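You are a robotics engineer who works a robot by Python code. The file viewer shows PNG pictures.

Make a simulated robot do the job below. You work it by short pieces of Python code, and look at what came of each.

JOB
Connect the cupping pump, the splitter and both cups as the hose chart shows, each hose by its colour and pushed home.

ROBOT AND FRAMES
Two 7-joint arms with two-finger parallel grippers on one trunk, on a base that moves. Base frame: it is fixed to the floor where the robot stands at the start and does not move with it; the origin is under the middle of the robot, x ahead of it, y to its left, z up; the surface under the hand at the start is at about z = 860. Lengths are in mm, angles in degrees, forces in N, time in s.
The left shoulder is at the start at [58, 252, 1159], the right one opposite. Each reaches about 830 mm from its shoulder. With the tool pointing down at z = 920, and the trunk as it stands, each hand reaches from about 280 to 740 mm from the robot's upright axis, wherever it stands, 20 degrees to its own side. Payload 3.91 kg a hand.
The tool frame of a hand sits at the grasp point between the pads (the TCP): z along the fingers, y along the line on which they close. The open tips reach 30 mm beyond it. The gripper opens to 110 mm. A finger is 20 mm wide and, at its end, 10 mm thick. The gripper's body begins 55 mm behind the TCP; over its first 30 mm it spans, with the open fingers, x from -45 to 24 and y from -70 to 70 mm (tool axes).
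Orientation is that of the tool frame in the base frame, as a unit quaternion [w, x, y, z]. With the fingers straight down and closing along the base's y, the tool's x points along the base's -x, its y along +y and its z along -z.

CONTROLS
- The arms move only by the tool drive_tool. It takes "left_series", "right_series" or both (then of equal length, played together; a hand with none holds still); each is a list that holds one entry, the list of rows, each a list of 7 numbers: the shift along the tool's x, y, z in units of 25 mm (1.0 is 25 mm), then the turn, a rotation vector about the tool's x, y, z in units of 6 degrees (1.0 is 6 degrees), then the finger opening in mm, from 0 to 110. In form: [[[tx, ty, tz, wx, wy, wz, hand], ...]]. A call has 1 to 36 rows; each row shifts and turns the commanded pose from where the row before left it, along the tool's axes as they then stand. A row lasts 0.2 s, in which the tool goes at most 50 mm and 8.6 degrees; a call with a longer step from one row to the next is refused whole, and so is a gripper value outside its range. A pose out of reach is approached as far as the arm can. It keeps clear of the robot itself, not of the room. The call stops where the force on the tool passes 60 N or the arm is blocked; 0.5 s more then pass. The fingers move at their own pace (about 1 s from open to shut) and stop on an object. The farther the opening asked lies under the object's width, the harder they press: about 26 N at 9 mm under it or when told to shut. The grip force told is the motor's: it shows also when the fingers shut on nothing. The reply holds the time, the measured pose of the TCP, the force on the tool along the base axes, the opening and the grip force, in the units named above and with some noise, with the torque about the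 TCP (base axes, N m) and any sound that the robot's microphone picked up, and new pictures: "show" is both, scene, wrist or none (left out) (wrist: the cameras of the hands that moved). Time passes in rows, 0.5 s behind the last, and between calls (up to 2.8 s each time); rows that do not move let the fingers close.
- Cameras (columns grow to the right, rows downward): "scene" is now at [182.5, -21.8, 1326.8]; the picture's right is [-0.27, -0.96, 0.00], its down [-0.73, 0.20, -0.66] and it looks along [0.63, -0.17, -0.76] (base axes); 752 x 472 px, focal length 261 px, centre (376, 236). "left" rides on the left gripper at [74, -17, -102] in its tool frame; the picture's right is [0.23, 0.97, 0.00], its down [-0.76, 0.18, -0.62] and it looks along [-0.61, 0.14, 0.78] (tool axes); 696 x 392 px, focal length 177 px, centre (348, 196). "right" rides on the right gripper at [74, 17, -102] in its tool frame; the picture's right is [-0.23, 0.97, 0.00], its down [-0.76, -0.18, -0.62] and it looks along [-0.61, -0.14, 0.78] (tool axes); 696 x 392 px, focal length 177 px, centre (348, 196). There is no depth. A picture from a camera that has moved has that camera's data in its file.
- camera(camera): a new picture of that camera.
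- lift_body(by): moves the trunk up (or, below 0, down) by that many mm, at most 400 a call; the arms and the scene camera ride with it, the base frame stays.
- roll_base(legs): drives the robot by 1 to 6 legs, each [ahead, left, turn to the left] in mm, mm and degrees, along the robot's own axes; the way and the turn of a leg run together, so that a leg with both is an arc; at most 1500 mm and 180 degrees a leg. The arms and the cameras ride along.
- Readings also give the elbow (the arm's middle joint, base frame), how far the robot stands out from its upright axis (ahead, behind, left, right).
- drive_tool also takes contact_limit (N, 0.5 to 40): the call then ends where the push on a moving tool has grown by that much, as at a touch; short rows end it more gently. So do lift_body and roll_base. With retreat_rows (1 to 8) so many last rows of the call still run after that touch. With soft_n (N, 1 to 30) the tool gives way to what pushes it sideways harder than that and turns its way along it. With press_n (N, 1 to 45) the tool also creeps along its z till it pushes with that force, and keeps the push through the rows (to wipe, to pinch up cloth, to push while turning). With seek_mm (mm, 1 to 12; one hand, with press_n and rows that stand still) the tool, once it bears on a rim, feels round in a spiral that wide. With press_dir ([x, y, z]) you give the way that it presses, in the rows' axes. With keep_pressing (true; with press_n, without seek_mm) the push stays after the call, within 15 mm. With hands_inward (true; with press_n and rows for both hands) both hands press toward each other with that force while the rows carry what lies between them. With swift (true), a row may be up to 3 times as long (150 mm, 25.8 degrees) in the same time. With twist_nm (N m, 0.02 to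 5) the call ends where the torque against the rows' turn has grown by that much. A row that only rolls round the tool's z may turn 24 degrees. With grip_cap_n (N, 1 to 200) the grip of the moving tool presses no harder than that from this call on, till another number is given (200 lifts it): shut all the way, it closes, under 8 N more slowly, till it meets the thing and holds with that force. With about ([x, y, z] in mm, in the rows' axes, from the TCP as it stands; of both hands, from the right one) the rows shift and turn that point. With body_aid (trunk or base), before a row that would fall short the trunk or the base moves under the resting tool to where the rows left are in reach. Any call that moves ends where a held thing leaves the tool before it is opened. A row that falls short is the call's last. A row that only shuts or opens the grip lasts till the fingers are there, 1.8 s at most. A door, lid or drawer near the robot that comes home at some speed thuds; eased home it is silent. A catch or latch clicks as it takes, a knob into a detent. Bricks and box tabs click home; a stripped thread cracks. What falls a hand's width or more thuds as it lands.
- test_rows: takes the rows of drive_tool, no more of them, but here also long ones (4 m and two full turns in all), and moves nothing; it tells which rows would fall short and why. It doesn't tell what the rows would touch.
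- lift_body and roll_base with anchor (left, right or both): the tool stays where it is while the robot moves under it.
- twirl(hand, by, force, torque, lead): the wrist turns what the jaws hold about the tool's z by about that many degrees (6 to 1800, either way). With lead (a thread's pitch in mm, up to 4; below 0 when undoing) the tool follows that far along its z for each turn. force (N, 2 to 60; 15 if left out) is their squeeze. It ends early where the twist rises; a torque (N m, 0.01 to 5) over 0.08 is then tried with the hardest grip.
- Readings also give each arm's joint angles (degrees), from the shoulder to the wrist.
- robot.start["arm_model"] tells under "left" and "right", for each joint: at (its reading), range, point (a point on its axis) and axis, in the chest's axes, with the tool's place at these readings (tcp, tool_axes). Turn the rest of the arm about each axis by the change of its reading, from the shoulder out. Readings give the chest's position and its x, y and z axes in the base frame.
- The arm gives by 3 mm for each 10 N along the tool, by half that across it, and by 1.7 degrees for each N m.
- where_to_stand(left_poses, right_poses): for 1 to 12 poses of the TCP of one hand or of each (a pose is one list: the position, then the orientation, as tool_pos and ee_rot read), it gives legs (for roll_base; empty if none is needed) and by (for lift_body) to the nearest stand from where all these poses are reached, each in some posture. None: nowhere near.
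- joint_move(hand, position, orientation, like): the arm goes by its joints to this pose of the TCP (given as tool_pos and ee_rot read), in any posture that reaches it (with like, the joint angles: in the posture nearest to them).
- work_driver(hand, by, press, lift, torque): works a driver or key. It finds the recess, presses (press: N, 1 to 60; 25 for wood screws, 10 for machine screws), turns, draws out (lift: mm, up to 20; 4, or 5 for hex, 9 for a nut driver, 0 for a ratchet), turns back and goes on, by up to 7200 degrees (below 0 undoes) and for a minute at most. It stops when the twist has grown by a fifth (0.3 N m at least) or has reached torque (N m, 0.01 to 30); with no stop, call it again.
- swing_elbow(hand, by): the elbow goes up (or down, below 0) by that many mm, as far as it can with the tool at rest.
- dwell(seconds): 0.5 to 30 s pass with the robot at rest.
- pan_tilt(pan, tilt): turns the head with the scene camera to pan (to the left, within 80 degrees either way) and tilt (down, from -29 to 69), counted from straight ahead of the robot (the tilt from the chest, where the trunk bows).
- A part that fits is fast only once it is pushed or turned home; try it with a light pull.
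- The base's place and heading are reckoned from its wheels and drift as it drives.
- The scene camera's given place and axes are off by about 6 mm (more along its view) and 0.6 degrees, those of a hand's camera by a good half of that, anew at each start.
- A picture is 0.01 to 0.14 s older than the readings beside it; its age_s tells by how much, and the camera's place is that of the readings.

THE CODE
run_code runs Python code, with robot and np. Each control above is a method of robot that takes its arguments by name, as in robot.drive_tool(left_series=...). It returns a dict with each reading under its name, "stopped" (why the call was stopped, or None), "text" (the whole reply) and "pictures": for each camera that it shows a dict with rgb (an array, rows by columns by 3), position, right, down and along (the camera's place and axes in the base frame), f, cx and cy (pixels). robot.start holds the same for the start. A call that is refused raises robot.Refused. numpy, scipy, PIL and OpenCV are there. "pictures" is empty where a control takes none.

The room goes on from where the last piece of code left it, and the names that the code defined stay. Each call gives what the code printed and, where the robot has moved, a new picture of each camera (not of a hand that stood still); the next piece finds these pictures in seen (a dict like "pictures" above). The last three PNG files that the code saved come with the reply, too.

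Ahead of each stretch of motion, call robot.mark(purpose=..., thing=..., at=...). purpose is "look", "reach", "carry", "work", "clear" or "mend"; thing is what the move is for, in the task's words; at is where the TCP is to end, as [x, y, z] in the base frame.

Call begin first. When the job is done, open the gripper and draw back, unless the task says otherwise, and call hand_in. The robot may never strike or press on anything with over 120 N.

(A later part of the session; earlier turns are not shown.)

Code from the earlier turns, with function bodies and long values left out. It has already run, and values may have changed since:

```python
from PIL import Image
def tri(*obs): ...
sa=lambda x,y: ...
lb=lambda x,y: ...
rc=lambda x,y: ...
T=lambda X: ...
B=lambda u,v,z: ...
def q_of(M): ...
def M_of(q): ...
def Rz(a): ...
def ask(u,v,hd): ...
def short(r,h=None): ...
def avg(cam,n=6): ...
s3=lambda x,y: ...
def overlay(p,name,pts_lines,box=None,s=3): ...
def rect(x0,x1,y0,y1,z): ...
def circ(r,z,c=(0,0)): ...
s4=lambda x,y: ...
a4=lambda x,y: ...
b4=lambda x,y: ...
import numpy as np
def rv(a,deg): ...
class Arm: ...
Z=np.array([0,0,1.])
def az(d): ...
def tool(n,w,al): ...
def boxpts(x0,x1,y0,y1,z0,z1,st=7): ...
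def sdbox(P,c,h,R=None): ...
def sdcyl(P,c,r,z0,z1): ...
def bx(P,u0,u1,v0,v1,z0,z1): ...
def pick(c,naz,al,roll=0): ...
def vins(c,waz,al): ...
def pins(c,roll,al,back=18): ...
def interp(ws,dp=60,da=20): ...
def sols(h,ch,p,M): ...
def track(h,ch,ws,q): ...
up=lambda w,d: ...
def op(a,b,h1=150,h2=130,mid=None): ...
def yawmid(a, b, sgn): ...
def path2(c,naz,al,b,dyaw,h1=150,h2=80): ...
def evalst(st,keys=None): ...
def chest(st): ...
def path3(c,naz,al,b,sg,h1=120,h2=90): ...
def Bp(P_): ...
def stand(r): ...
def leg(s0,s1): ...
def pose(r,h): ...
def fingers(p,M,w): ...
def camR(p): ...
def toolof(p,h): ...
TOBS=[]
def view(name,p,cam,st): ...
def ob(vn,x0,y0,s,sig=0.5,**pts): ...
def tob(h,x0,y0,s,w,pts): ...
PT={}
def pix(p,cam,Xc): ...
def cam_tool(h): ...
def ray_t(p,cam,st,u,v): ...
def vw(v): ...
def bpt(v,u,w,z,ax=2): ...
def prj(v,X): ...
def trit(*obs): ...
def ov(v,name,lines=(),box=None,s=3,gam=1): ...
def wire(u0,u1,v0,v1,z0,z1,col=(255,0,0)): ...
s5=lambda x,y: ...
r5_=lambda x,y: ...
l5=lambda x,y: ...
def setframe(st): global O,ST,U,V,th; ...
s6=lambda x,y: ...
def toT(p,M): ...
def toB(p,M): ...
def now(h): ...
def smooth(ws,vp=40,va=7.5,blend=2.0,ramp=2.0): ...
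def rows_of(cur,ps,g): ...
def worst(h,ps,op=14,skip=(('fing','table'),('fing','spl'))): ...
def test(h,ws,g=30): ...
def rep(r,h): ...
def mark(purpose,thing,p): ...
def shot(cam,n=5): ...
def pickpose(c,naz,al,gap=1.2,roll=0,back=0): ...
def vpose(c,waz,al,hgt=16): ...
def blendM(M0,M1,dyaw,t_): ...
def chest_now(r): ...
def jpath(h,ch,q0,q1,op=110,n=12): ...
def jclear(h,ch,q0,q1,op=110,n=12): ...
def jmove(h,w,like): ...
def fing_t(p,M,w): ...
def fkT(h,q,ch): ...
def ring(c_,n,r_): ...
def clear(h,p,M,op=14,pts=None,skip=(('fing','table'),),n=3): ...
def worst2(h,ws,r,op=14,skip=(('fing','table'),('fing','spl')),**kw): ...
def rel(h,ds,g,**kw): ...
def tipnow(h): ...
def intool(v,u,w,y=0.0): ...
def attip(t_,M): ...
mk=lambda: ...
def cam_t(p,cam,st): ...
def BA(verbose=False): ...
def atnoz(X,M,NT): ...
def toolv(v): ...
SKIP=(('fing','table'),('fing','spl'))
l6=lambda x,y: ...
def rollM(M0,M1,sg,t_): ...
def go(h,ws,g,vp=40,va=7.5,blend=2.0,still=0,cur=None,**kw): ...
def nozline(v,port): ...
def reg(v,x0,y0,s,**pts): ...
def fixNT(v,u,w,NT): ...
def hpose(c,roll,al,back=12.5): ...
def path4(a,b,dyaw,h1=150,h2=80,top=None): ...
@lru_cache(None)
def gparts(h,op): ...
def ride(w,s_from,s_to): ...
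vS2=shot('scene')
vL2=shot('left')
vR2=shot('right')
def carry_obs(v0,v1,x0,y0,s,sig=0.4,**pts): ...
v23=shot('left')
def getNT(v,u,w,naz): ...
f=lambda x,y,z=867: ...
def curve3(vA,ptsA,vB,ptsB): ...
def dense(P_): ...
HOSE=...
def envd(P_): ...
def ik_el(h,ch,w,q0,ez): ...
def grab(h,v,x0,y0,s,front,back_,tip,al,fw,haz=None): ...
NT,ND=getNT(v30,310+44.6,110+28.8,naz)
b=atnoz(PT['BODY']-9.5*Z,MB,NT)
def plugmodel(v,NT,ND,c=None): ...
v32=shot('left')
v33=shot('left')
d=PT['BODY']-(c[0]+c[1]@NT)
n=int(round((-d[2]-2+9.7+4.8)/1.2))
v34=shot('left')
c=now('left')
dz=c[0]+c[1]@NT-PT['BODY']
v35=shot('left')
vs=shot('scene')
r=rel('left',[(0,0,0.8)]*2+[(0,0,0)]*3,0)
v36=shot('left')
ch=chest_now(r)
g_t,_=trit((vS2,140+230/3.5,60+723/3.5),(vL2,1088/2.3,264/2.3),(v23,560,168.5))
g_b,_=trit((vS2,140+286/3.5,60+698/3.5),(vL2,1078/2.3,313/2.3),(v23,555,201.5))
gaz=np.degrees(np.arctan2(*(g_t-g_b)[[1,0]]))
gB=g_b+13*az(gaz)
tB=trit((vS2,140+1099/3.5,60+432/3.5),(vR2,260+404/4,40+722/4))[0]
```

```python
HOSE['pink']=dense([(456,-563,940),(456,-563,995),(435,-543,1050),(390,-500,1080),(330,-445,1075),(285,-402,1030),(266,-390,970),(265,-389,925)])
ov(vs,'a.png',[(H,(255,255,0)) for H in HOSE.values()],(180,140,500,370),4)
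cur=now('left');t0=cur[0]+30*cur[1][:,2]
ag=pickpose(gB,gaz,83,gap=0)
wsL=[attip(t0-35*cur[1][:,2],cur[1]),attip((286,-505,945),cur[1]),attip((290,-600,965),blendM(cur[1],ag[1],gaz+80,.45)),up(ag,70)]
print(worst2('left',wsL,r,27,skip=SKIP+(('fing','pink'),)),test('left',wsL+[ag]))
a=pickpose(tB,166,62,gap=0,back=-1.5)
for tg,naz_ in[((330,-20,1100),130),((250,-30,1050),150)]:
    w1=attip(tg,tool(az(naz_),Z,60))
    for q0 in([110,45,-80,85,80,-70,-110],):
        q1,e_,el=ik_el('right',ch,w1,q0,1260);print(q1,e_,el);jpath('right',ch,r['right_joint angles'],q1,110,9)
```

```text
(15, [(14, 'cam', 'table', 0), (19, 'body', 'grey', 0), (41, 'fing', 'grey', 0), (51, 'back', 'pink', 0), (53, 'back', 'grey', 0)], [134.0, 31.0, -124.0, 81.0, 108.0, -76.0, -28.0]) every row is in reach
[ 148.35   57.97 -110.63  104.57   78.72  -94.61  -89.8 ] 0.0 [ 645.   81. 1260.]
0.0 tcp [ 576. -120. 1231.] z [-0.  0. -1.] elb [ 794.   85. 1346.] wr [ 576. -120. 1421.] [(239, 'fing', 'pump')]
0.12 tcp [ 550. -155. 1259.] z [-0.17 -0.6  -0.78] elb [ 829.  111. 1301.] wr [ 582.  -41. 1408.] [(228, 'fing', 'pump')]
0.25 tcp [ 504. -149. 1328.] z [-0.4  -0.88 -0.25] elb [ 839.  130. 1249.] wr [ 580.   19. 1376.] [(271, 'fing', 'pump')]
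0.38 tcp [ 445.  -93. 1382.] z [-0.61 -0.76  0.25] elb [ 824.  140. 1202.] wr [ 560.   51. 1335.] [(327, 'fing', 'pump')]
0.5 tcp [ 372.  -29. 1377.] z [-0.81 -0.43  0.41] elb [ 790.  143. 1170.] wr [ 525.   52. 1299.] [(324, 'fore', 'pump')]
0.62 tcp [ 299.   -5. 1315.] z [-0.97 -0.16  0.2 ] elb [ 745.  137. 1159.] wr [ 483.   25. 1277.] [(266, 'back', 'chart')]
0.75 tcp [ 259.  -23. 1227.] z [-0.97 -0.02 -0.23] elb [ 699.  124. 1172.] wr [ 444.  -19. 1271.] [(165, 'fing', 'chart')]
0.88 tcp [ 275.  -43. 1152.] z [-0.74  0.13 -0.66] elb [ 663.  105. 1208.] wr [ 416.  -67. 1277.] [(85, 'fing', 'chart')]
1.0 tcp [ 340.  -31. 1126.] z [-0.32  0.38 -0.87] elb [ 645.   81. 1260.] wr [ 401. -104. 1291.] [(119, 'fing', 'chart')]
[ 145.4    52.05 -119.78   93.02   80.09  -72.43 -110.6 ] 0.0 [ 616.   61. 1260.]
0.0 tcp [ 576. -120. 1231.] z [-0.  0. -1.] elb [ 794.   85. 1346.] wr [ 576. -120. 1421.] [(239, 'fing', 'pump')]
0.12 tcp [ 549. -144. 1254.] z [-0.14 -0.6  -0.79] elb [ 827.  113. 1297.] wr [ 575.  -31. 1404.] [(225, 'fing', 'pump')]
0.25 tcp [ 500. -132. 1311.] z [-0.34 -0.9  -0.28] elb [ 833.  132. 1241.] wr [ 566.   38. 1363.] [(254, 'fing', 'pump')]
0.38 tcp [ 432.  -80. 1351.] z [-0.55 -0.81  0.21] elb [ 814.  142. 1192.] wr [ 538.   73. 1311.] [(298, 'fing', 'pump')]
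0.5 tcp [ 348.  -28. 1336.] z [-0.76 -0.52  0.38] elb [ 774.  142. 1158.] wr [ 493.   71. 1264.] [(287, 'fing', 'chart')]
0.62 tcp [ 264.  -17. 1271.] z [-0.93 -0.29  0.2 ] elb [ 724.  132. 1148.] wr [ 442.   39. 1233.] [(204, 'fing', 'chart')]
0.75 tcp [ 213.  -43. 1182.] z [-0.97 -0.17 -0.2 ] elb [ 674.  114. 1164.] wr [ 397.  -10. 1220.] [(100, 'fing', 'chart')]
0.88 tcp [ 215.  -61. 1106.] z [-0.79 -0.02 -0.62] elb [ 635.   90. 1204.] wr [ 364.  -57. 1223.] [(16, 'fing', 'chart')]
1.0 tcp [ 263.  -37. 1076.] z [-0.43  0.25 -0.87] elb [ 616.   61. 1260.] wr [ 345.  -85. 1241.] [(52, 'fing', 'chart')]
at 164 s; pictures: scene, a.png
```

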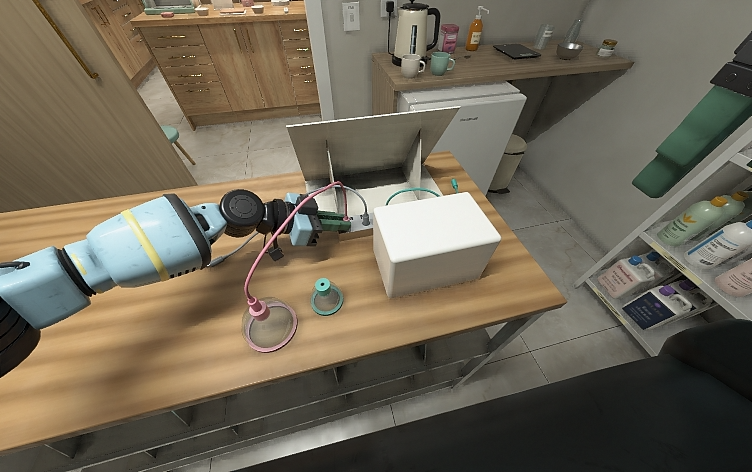

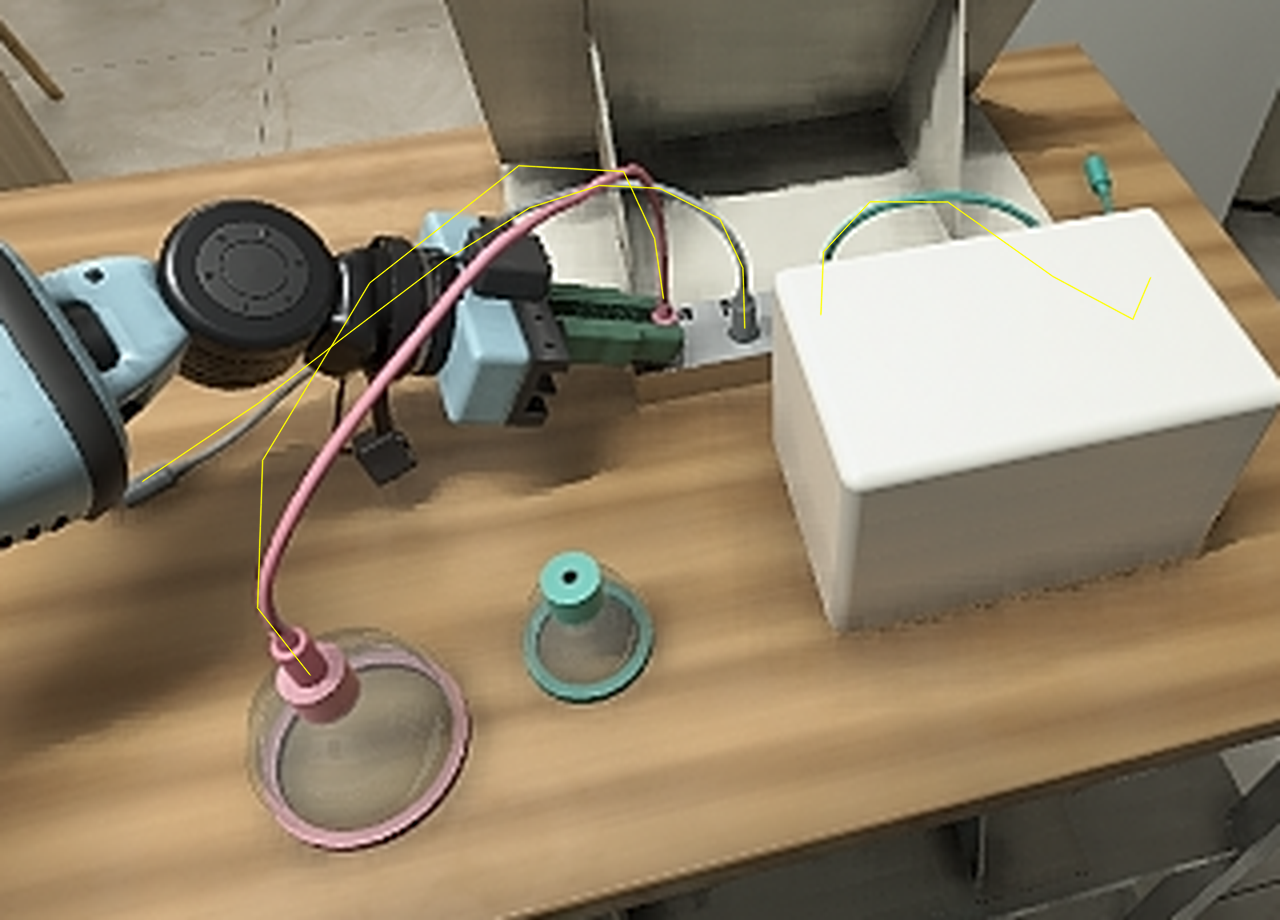

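```python
mark("clear","pink hose in the BODY port",wsL[-1][0])
r=rel('left',[(0,0,-1.2),(0,0,0)],[0,27])
assert r['left_gripper_width']>24
r=go('left',wsL,27,vp=24,va=7.5,blend=3)
assert not r['stopped']
vG=shot('left')
w1=attip((335,-15,1100),tool(az(132),Z,60));q1,e_,el=ik_el('right',ch,w1,[110,45,-80,85,80,-70,-110],1225);print(q1,e_,el,jclear('right',ch,r['right_joint angles'],q1))
mark("reach","teal hose's free plug",a[0])
r=jmove('right',w1,q1)
ws=[attip((235,-45,985),blendM(w1[1],a[1],34,.8)),up(a,(8,0,55)),up(a,40)]
print(worst2('right',ws+[a],r,40,skip=SKIP+(('fing','teal'),)))
for w in(30,15,0):
    b=vpose(PT['small'],w,62,12);dy=w-166
    ws2=[up(a,(50,5,90)),attip((290,-90,1030),blendM(a[1],b[1],dy,.25)),attip((410,-190,1060),blendM(a[1],b[1],dy,.55)),attip((455,-340,1060),blendM(a[1],b[1],dy,.85)),up(b,(20,20,80)),up(b,40),b]
    print(w,test('right',ws+[a]+ws2))
vs=shot('scene');v37=shot('right');ov(v37,'a.png',mk(),None,2.3)
```

```text
t 164.7 left stop: None tip [ 265.8 -386.4  901.3] F [-0.1  0.2 -1.5] Mo [-0.01, 0.02, 0.03] w 26.5 gf 0.0 q [100.3, 26.4, -94.4, 78.8, 132.1, -27.5, -61.7] ["left joints allow a turn about the tool's z of: [120.0, -250.0]"]
t 168.7 left stop: None tip [ 284.3 -679.   931. ] F [ 0.1  0.3 -0.1] Mo [0.0, -0.02, 0.0] w 26.5 gf 0.1 q [133.3, 31.5, -122.1, 82.4, 106.3, -77.6, -26.6] ["left joints allow a turn about the tool's z of: [140.0, -200.0]"]
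[ 136.58   61.21  -94.77  105.98   73.68 -100.51  -93.69] 0.0 [ 644.   91. 1225.] ((98, 'fing', 'chart'), 706, 270, 1126)
t 174.6 right stop: None tip [ 335.4  -14.3 1100.2] F [ 0.1  0.1 -0.3] Mo [-0.02, -0.02, -0.01] w 109.8 gf 0.1 q [141.2, 61.2, -100.4, 106.1, 75.5, -98.4, -93.0] []
(10, [(41, 'body', 'chart', 6), (43, 'wrist', 'chart', 8), (46, 'neck', 'chart', 7), (48, 'cam', 'chart', 7), (56, 'back', 'teal', 9)], [112.0, 39.0, -105.0, 64.0, 75.0, -54.0, -133.0])
30 right hand would fall short: row 9, 10, 11 (row 9: joint 4 at its end (1 is at the shoulder); short by 113.0 mm and 24.0 degrees; another posture of the arm reaches the last pose; with body_aid the robot looks for a place from which the rows are in reach)
15 right hand would fall short: row 8, 9, 10, 11 (row 8: joint 4 at its end (1 is at the shoulder); short by 23.0 mm and 8.0 degrees; another posture of the arm reaches the last pose; with body_aid the robot looks for a place from which the rows are in reach)
0 right hand would fall short: row 8, 9, 10, 11 (row 8: joint 4 at its end (1 is at the shoulder); short by 39.0 mm and 13.0 degrees; another posture of the arm reaches the last pose; with body_aid the robot looks for a place from which the rows are in reach)
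at 175 s; pictures: scene, right, left, a.png
```

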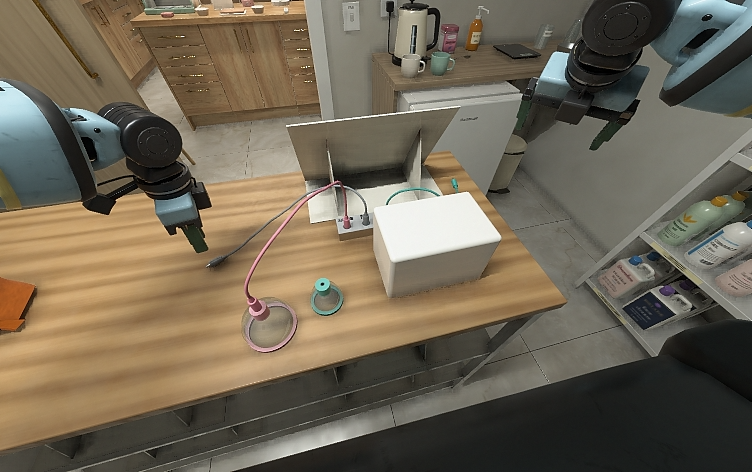

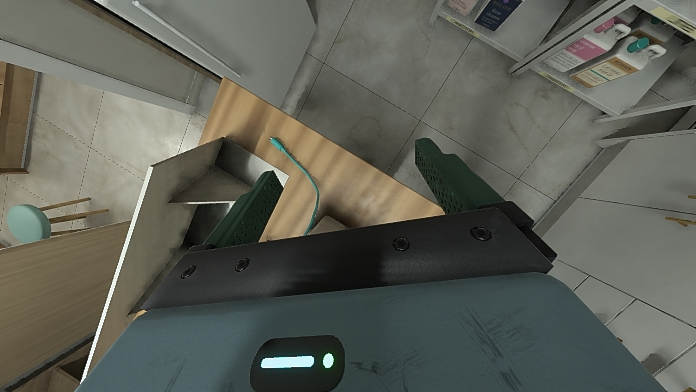

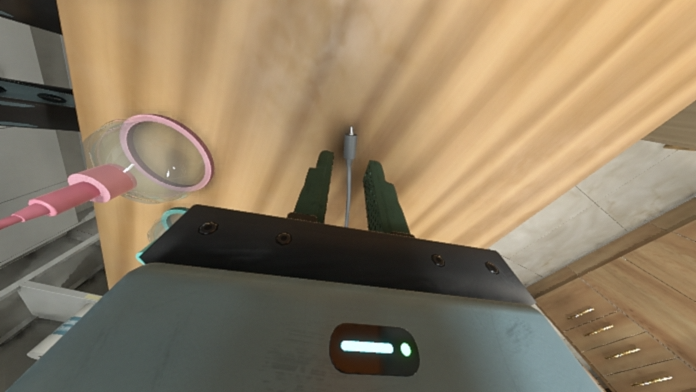

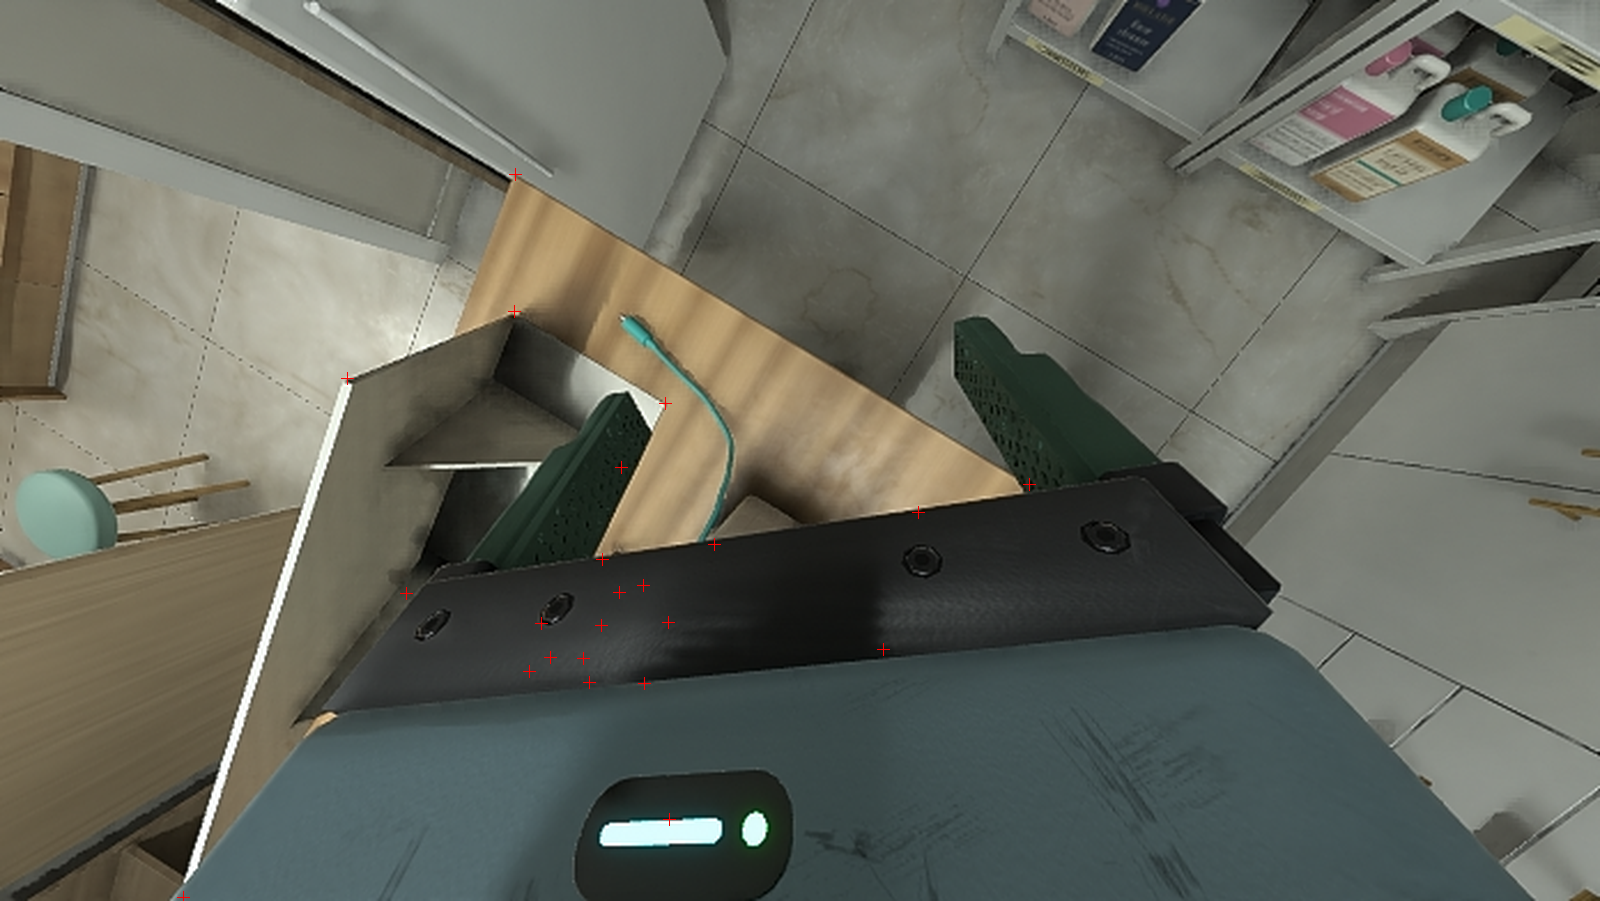

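```python
ob(v37,0,0,2.3,0.5,t00=(515,176),cTL=(347,380),cFL=(667,404),cBL=(514,314))
def YP(psi,phi,al): return Rz(psi)@rv([0,1,0],phi)@tool(az(0),Z,al)
def t2path(w,b):
    return [up(a,(45,5,85)),attip((295,-95,1025),YP(135,12,62)),attip((395,-190,1050),YP(90,35,62)),attip((432,-320,1055),YP(w+28,62,62)),attip((436,-415,1030),YP(w+5,85,62)),up(b,(3,8,55)),up(b,35)]
for w in(30,15,0):
    b=vpose(PT['small'],w,62,12);ws2=t2path(w,b)
    print(w,test('right',ws+[a]+ws2+[b]),worst2('right',ws+[a]+ws2+[b],r,skip=SKIP+(('fing','teal'),('fing','small'))))
Image.fromarray(np.hstack([ov(vs,None,[(HOSE['pink'],(255,255,0))],(220,160,380,340),5),ov(vG,None,[(HOSE['pink'],(255,255,0))],(0,110,160,290),5)])).save('a.png')
```

```text
30 right hand would fall short: row 9 (row 9: joint 4 at its end (1 is at the shoulder); short by 13.0 mm and 4.0 degrees; another posture of the arm reaches the last pose; with body_aid the robot looks for a place from which the rows are in reach) (36, [(28, 'body', 'pump', 33), (40, 'body', 'chart', 6), (41, 'fing', 'pump', 16), (44, 'wrist', 'chart', 7), (45, 'fore', 'pump', 35)], [104.0, 25.0, -107.0, 136.0, 5.0, -80.0, 93.0])
15 right hand would fall short: row 9 (row 9: joint 4 at its end (1 is at the shoulder); short by 26.0 mm and 8.0 degrees; another posture of the arm reaches the last pose; with body_aid the robot looks for a place from which the rows are in reach) (38, [(40, 'body', 'chart', 6), (42, 'fing', 'pump', 16), (44, 'wrist', 'chart', 7), (46, 'neck', 'chart', 7), (48, 'cam', 'chart', 7)], [113.0, 11.0, -114.0, 132.0, 14.0, -97.0, 113.0])
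0 every row is in reach (40, [(40, 'body', 'chart', 6), (42, 'fing', 'pump', 16), (45, 'wrist', 'chart', 7), (46, 'neck', 'chart', 7), (48, 'cam', 'chart', 7)], [120.0, -2.0, -117.0, 125.0, 31.0, -107.0, 131.0])
at 175 s; pictures: scene, a.png
```

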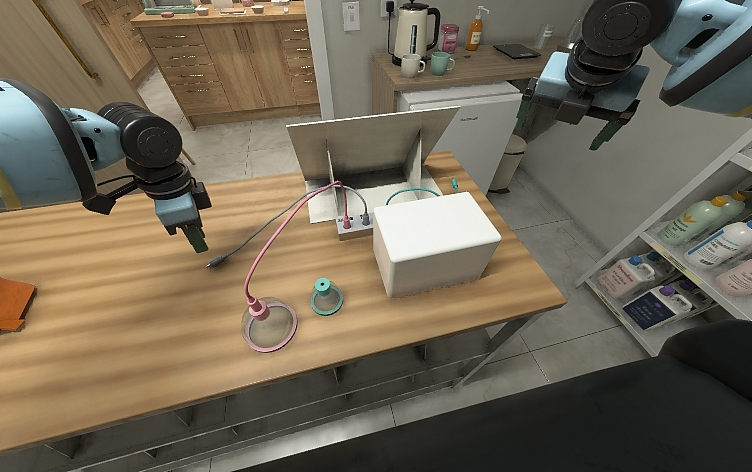

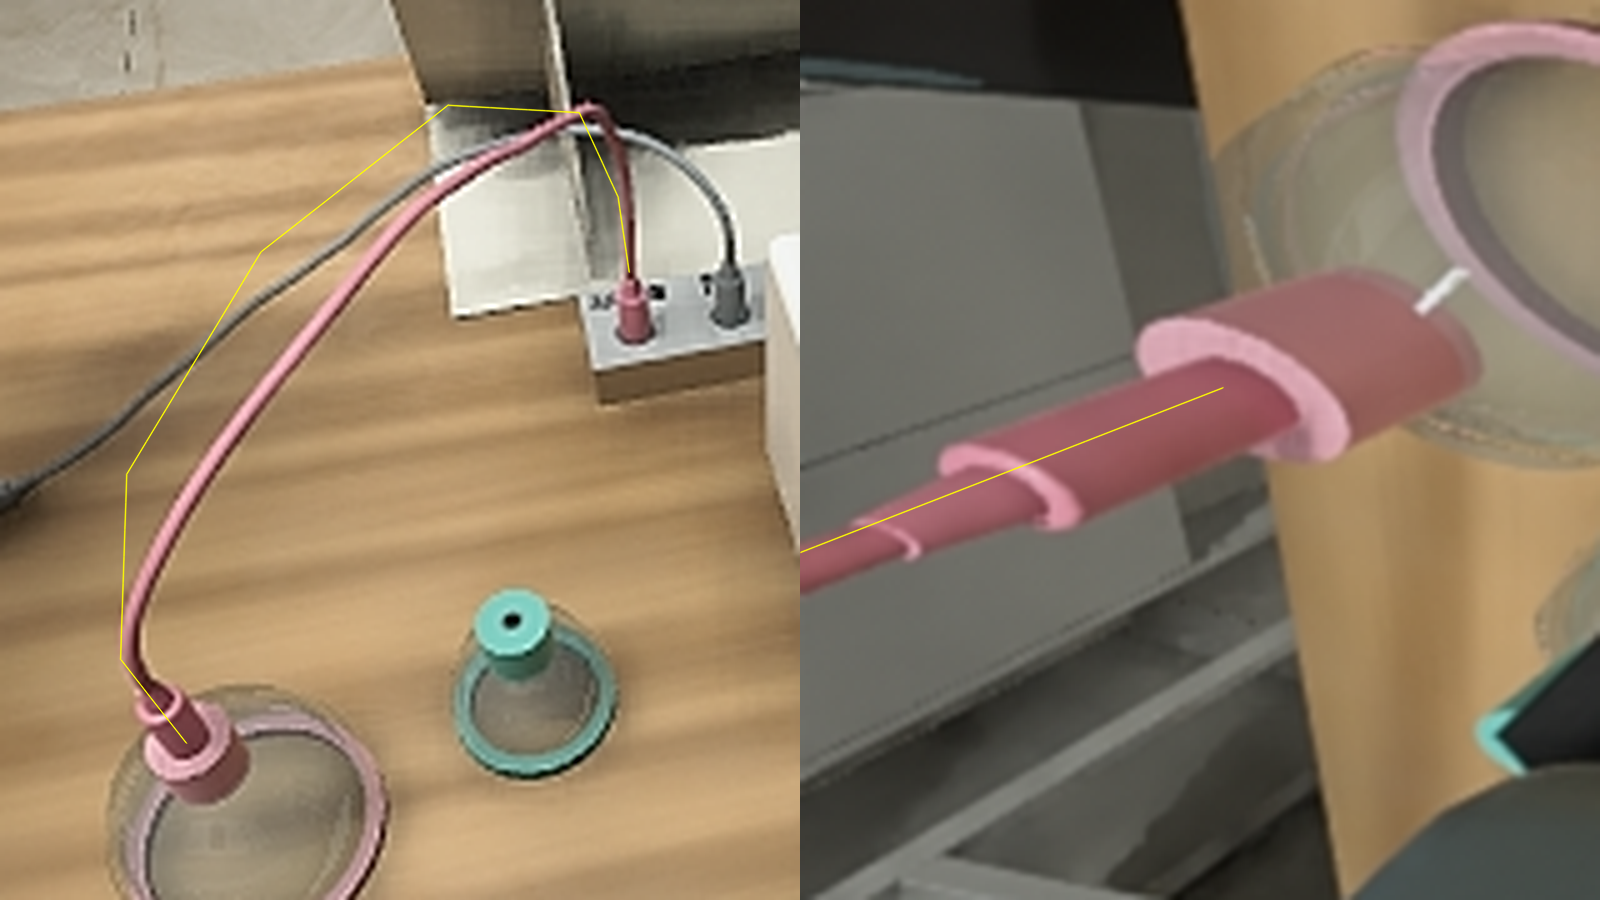

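```python
import inspect
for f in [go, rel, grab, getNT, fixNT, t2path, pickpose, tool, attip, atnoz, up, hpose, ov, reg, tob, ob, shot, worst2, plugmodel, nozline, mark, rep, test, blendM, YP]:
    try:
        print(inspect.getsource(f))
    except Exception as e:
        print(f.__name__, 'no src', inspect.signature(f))
print(now('right'), tipnow('right'))
```

```text
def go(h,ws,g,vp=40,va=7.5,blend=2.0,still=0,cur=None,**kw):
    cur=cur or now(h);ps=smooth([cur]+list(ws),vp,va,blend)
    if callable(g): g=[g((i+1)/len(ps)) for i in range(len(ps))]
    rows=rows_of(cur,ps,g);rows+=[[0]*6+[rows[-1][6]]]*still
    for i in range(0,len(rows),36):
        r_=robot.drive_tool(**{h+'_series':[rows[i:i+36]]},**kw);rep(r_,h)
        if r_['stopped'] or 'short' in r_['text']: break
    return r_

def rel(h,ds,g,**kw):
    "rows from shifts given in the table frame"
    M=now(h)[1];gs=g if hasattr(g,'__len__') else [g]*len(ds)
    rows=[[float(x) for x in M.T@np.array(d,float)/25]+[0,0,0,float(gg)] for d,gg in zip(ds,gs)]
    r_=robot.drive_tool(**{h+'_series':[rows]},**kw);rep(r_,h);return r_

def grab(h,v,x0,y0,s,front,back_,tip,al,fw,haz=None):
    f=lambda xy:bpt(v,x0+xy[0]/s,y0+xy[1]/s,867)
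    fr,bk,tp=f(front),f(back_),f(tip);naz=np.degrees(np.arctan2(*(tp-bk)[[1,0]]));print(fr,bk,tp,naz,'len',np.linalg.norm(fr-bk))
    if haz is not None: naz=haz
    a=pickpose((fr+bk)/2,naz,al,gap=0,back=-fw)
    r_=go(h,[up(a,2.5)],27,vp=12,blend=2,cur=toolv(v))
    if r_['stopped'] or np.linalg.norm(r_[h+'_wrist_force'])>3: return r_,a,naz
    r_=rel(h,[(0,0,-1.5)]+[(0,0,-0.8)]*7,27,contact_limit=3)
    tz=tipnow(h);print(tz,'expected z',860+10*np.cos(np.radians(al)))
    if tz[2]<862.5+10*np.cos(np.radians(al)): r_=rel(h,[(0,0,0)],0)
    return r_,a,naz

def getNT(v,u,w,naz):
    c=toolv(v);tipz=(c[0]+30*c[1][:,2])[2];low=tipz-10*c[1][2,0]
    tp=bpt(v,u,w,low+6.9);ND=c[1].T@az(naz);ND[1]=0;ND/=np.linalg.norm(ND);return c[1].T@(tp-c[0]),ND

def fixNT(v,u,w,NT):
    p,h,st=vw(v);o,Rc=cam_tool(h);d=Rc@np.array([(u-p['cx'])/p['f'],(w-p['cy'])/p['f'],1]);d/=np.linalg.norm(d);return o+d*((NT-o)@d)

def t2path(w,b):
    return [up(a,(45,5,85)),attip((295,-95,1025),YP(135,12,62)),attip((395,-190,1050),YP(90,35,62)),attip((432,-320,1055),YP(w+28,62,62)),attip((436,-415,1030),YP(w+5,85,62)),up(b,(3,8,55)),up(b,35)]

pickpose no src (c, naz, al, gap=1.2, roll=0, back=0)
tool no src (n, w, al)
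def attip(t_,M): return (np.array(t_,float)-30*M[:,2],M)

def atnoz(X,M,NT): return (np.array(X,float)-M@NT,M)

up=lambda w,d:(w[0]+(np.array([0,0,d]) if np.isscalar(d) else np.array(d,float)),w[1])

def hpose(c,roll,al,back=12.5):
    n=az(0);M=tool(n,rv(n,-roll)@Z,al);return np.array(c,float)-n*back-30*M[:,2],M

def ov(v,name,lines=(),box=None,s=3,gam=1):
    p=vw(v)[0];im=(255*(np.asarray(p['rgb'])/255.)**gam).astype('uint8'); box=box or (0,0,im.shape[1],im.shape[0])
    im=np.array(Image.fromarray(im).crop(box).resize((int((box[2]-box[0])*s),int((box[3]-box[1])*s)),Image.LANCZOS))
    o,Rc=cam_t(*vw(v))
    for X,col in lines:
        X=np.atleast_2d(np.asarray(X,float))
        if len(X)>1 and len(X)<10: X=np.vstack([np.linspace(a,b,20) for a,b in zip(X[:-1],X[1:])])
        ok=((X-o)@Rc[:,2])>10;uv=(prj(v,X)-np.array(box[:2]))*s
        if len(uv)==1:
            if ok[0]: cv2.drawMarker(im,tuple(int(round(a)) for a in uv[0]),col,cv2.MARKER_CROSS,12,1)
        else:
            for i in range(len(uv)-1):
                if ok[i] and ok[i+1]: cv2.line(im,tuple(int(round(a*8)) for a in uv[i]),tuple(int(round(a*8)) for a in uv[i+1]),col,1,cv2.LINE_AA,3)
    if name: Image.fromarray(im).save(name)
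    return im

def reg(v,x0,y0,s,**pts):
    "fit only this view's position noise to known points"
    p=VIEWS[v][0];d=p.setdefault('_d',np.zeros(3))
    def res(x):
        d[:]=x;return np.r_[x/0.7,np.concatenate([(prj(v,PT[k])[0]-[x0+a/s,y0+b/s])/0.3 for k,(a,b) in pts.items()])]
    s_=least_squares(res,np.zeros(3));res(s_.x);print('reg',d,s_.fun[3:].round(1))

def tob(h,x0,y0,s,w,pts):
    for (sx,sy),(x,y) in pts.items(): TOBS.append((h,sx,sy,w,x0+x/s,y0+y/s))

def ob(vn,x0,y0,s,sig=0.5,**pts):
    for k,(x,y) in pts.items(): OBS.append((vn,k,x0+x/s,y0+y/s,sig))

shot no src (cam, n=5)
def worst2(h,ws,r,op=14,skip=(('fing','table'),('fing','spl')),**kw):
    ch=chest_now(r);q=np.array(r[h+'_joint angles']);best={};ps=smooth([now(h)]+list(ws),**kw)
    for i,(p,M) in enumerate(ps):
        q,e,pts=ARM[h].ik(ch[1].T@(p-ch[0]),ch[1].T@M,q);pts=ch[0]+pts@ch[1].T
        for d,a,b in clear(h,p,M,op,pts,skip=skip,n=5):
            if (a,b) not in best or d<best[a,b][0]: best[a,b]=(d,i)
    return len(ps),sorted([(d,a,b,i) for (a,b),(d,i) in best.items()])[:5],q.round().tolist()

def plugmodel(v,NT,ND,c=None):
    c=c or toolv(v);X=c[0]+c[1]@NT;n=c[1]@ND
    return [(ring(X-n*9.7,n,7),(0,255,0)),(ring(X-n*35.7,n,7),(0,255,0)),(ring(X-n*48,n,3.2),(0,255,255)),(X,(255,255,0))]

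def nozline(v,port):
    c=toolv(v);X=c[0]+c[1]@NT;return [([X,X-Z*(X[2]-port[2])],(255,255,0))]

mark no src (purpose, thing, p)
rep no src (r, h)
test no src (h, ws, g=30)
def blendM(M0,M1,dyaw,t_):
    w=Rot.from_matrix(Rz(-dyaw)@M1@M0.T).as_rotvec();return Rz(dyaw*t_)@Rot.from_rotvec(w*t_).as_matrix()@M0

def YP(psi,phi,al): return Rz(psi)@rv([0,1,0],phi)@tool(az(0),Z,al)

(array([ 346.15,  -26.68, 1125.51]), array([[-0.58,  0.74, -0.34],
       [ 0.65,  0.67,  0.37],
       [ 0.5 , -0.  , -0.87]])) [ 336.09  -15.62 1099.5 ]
at 175 s; pictures: none, as the robot has not moved
```

```python
vs=shot('scene');vr=shot('right')
ov(vs,'a.png',[(np.r_[tB[:2],867],(255,255,0)),(PT['small'],(255,0,0)),(PT['SUC'],(255,0,0))],s=2)
ov(vr,'b.png',[(np.r_[tB[:2],867],(255,255,0)),(PT['small'],(255,0,0)),(PT['SUC'],(255,0,0))],s=2)
print(tB,a,ws)
print(vs,vr)
```

```text
[154.97 -62.86 865.36] (array([167.18, -65.9 , 891.36]), array([[-0.86,  0.24, -0.46],
       [ 0.21,  0.97,  0.11],
       [ 0.47,  0.  , -0.88]])) [(array([ 248.34,  -50.07, 1011.39]), array([[-0.82,  0.36, -0.44],
       [ 0.31,  0.93,  0.17],
       [ 0.48, -0.  , -0.88]])), (array([175.18, -65.9 , 946.36]), array([[-0.86,  0.24, -0.46],
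       [ 0.21,  0.97,  0.11],
       [ 0.47,  0.  , -0.88]])), (array([167.18, -65.9 , 931.36]), array([[-0.86,  0.24, -0.46],
       [ 0.21,  0.97,  0.11],
       [ 0.47,  0.  , -0.88]]))]
S_64 R_65
at 175 s; pictures: a.png, b.png
```

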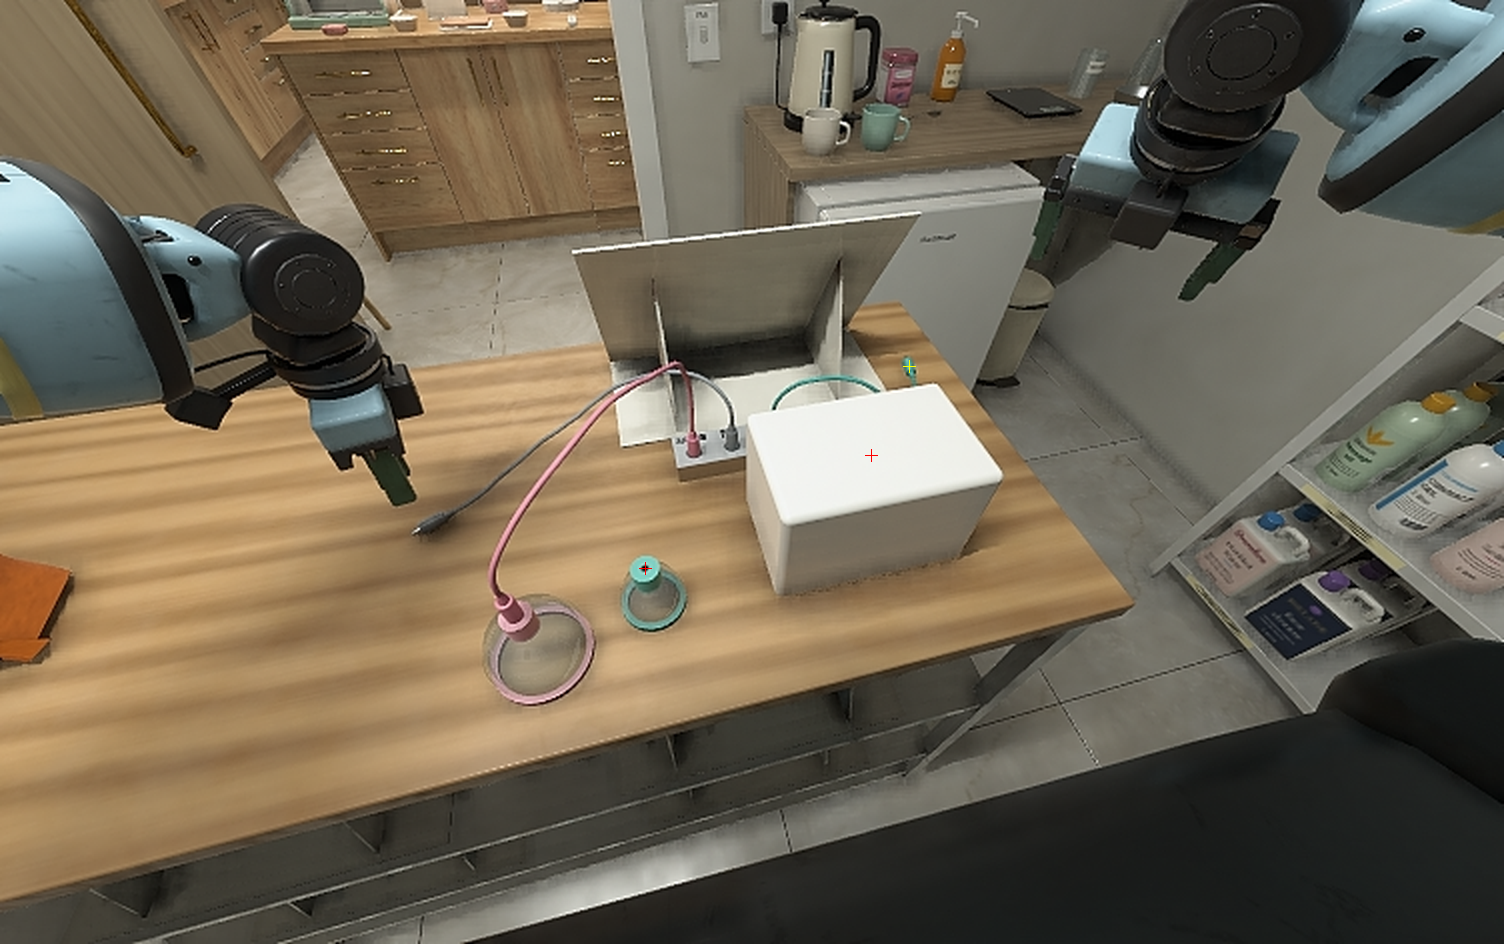

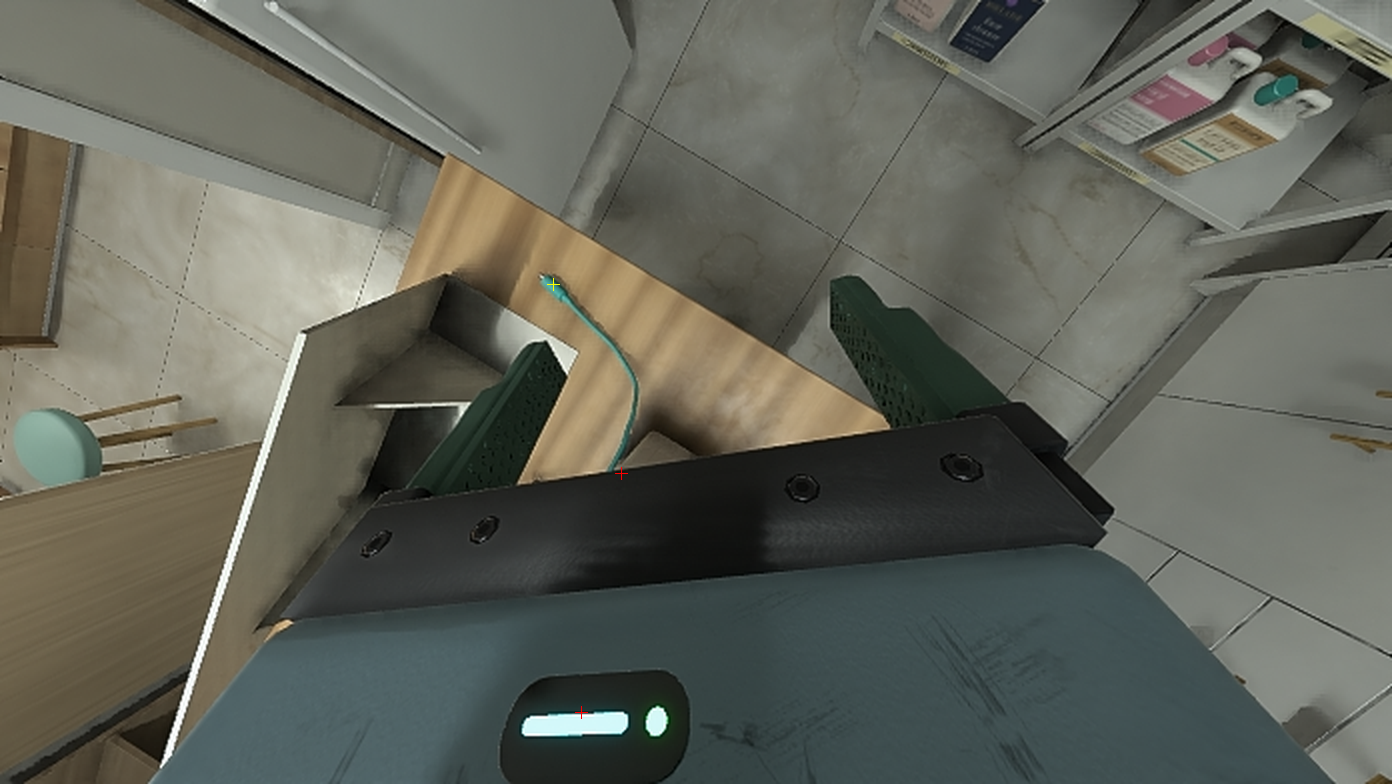

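```python
mark('reach',"teal hose's free plug",a[0])
r=go('right',ws,27,vp=35,still=2)
v40=shot('right');print(v40,tipnow('right'))
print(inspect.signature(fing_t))
ov(v40,'a.png',[(np.r_[tB[:2],867],(255,255,0))],s=2)
ov(v40,'b.png',[],box=(290,110,410,230),s=8,gam=0.8)
```

```text
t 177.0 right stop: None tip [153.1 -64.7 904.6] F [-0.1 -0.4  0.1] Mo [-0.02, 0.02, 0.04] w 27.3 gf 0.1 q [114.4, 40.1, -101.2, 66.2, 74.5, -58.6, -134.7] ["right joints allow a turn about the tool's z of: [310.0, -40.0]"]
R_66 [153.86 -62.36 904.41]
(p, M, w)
at 177 s; pictures: scene, right, a.png, b.png
```

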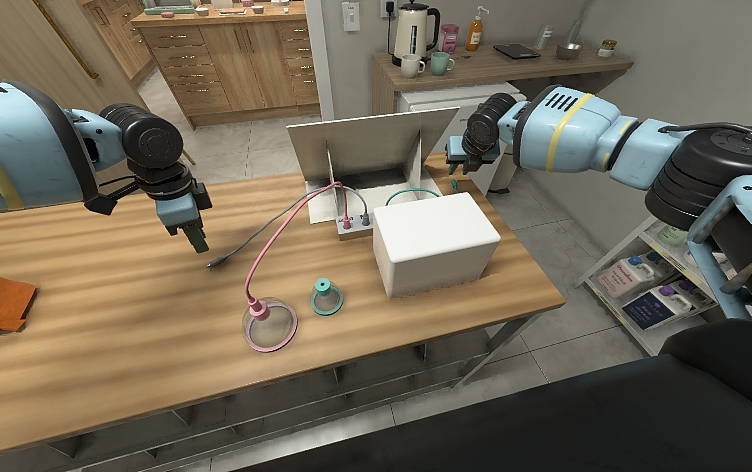

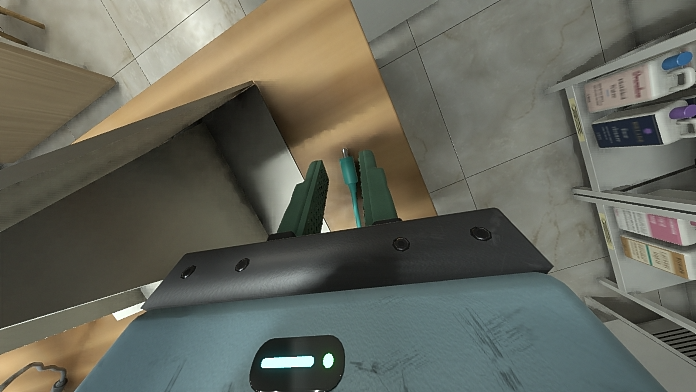

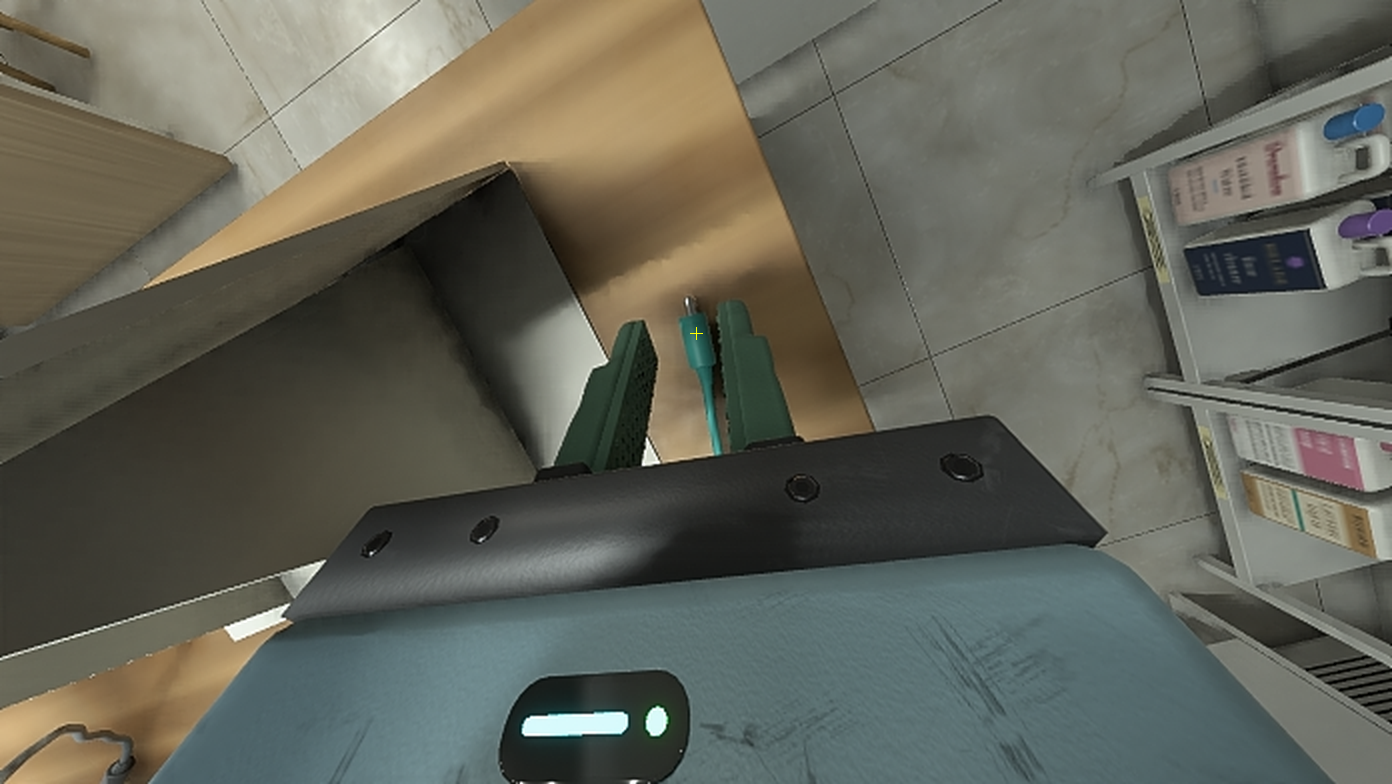

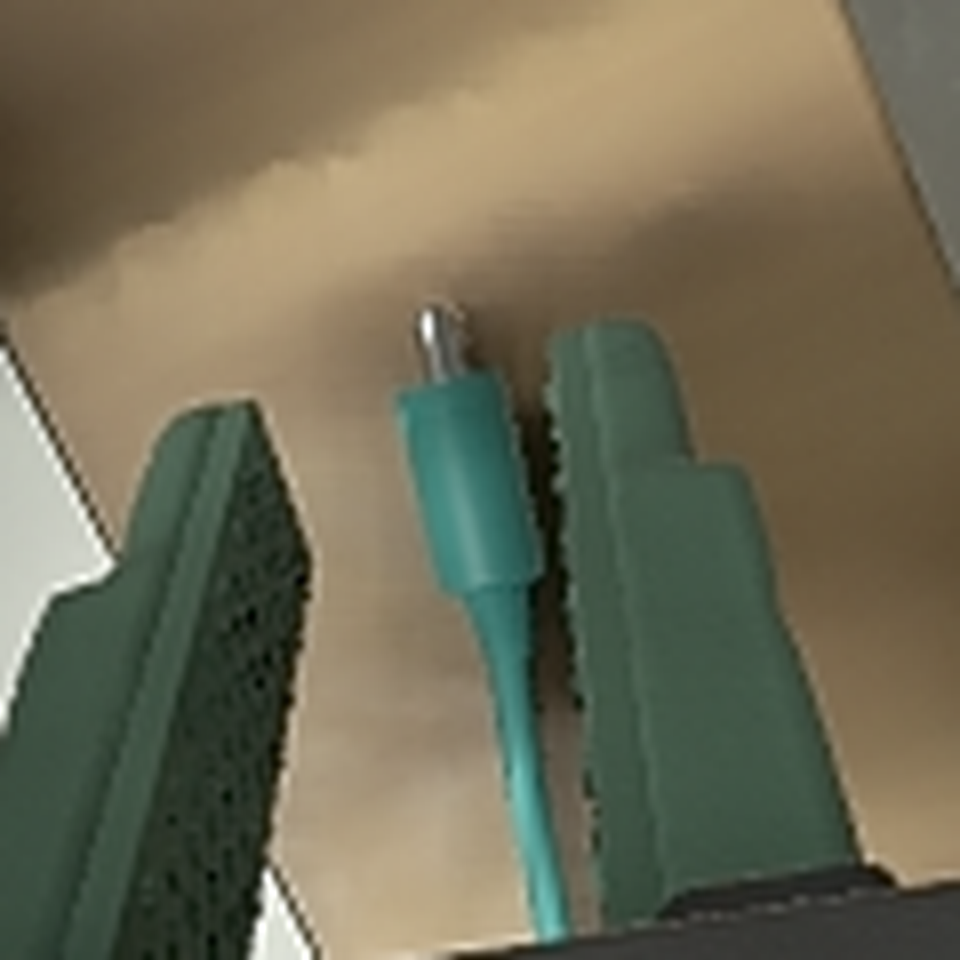

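```python
for t in TOBS: print(t)
c=toolv(v40)
L=fing_t(c[0],c[1],27.3)
ov(v40,'b.png',L,box=(290,110,410,230),s=8,gam=0.8)
print(cam_tool('right'),cam_tool('left'))
```

```text
('right', 1, -1, 109.8, 273.27272727272725, 170.0)
('right', -1, -1, 109.8, 283.8181818181818, 188.1818181818182)
('right', 1, 1, 109.8, 415.27272727272725, 140.0)
('right', -1, 1, 109.8, 415.0909090909091, 163.63636363636363)
('left', 1, -1, 109.9, 278.0, 140.36363636363637)
('left', -1, -1, 109.9, 278.54545454545456, 163.27272727272728)
('left', 1, 1, 109.9, 418.3636363636364, 170.36363636363637)
('left', -1, 1, 109.9, 408.3636363636364, 188.72727272727275)
('left', 1, -1, 30.5, 331.8333333333333, 151.66666666666669)
('left', 1, 1, 30.5, 372.16666666666663, 160.16666666666669)
('left', -1, 1, 30.5, 365.16666666666663, 179.33333333333331)
(array([ 67.94,  20.34, -95.34]), array([[-0.23, -0.76, -0.61],
       [ 0.97, -0.17, -0.14],
       [ 0.  , -0.63,  0.78]])) (array([ 69.37, -15.9 , -96.93]), array([[ 0.22, -0.76, -0.61],
       [ 0.98,  0.18,  0.13],
       [ 0.01, -0.62,  0.78]]))
at 177 s; pictures: b.png
```

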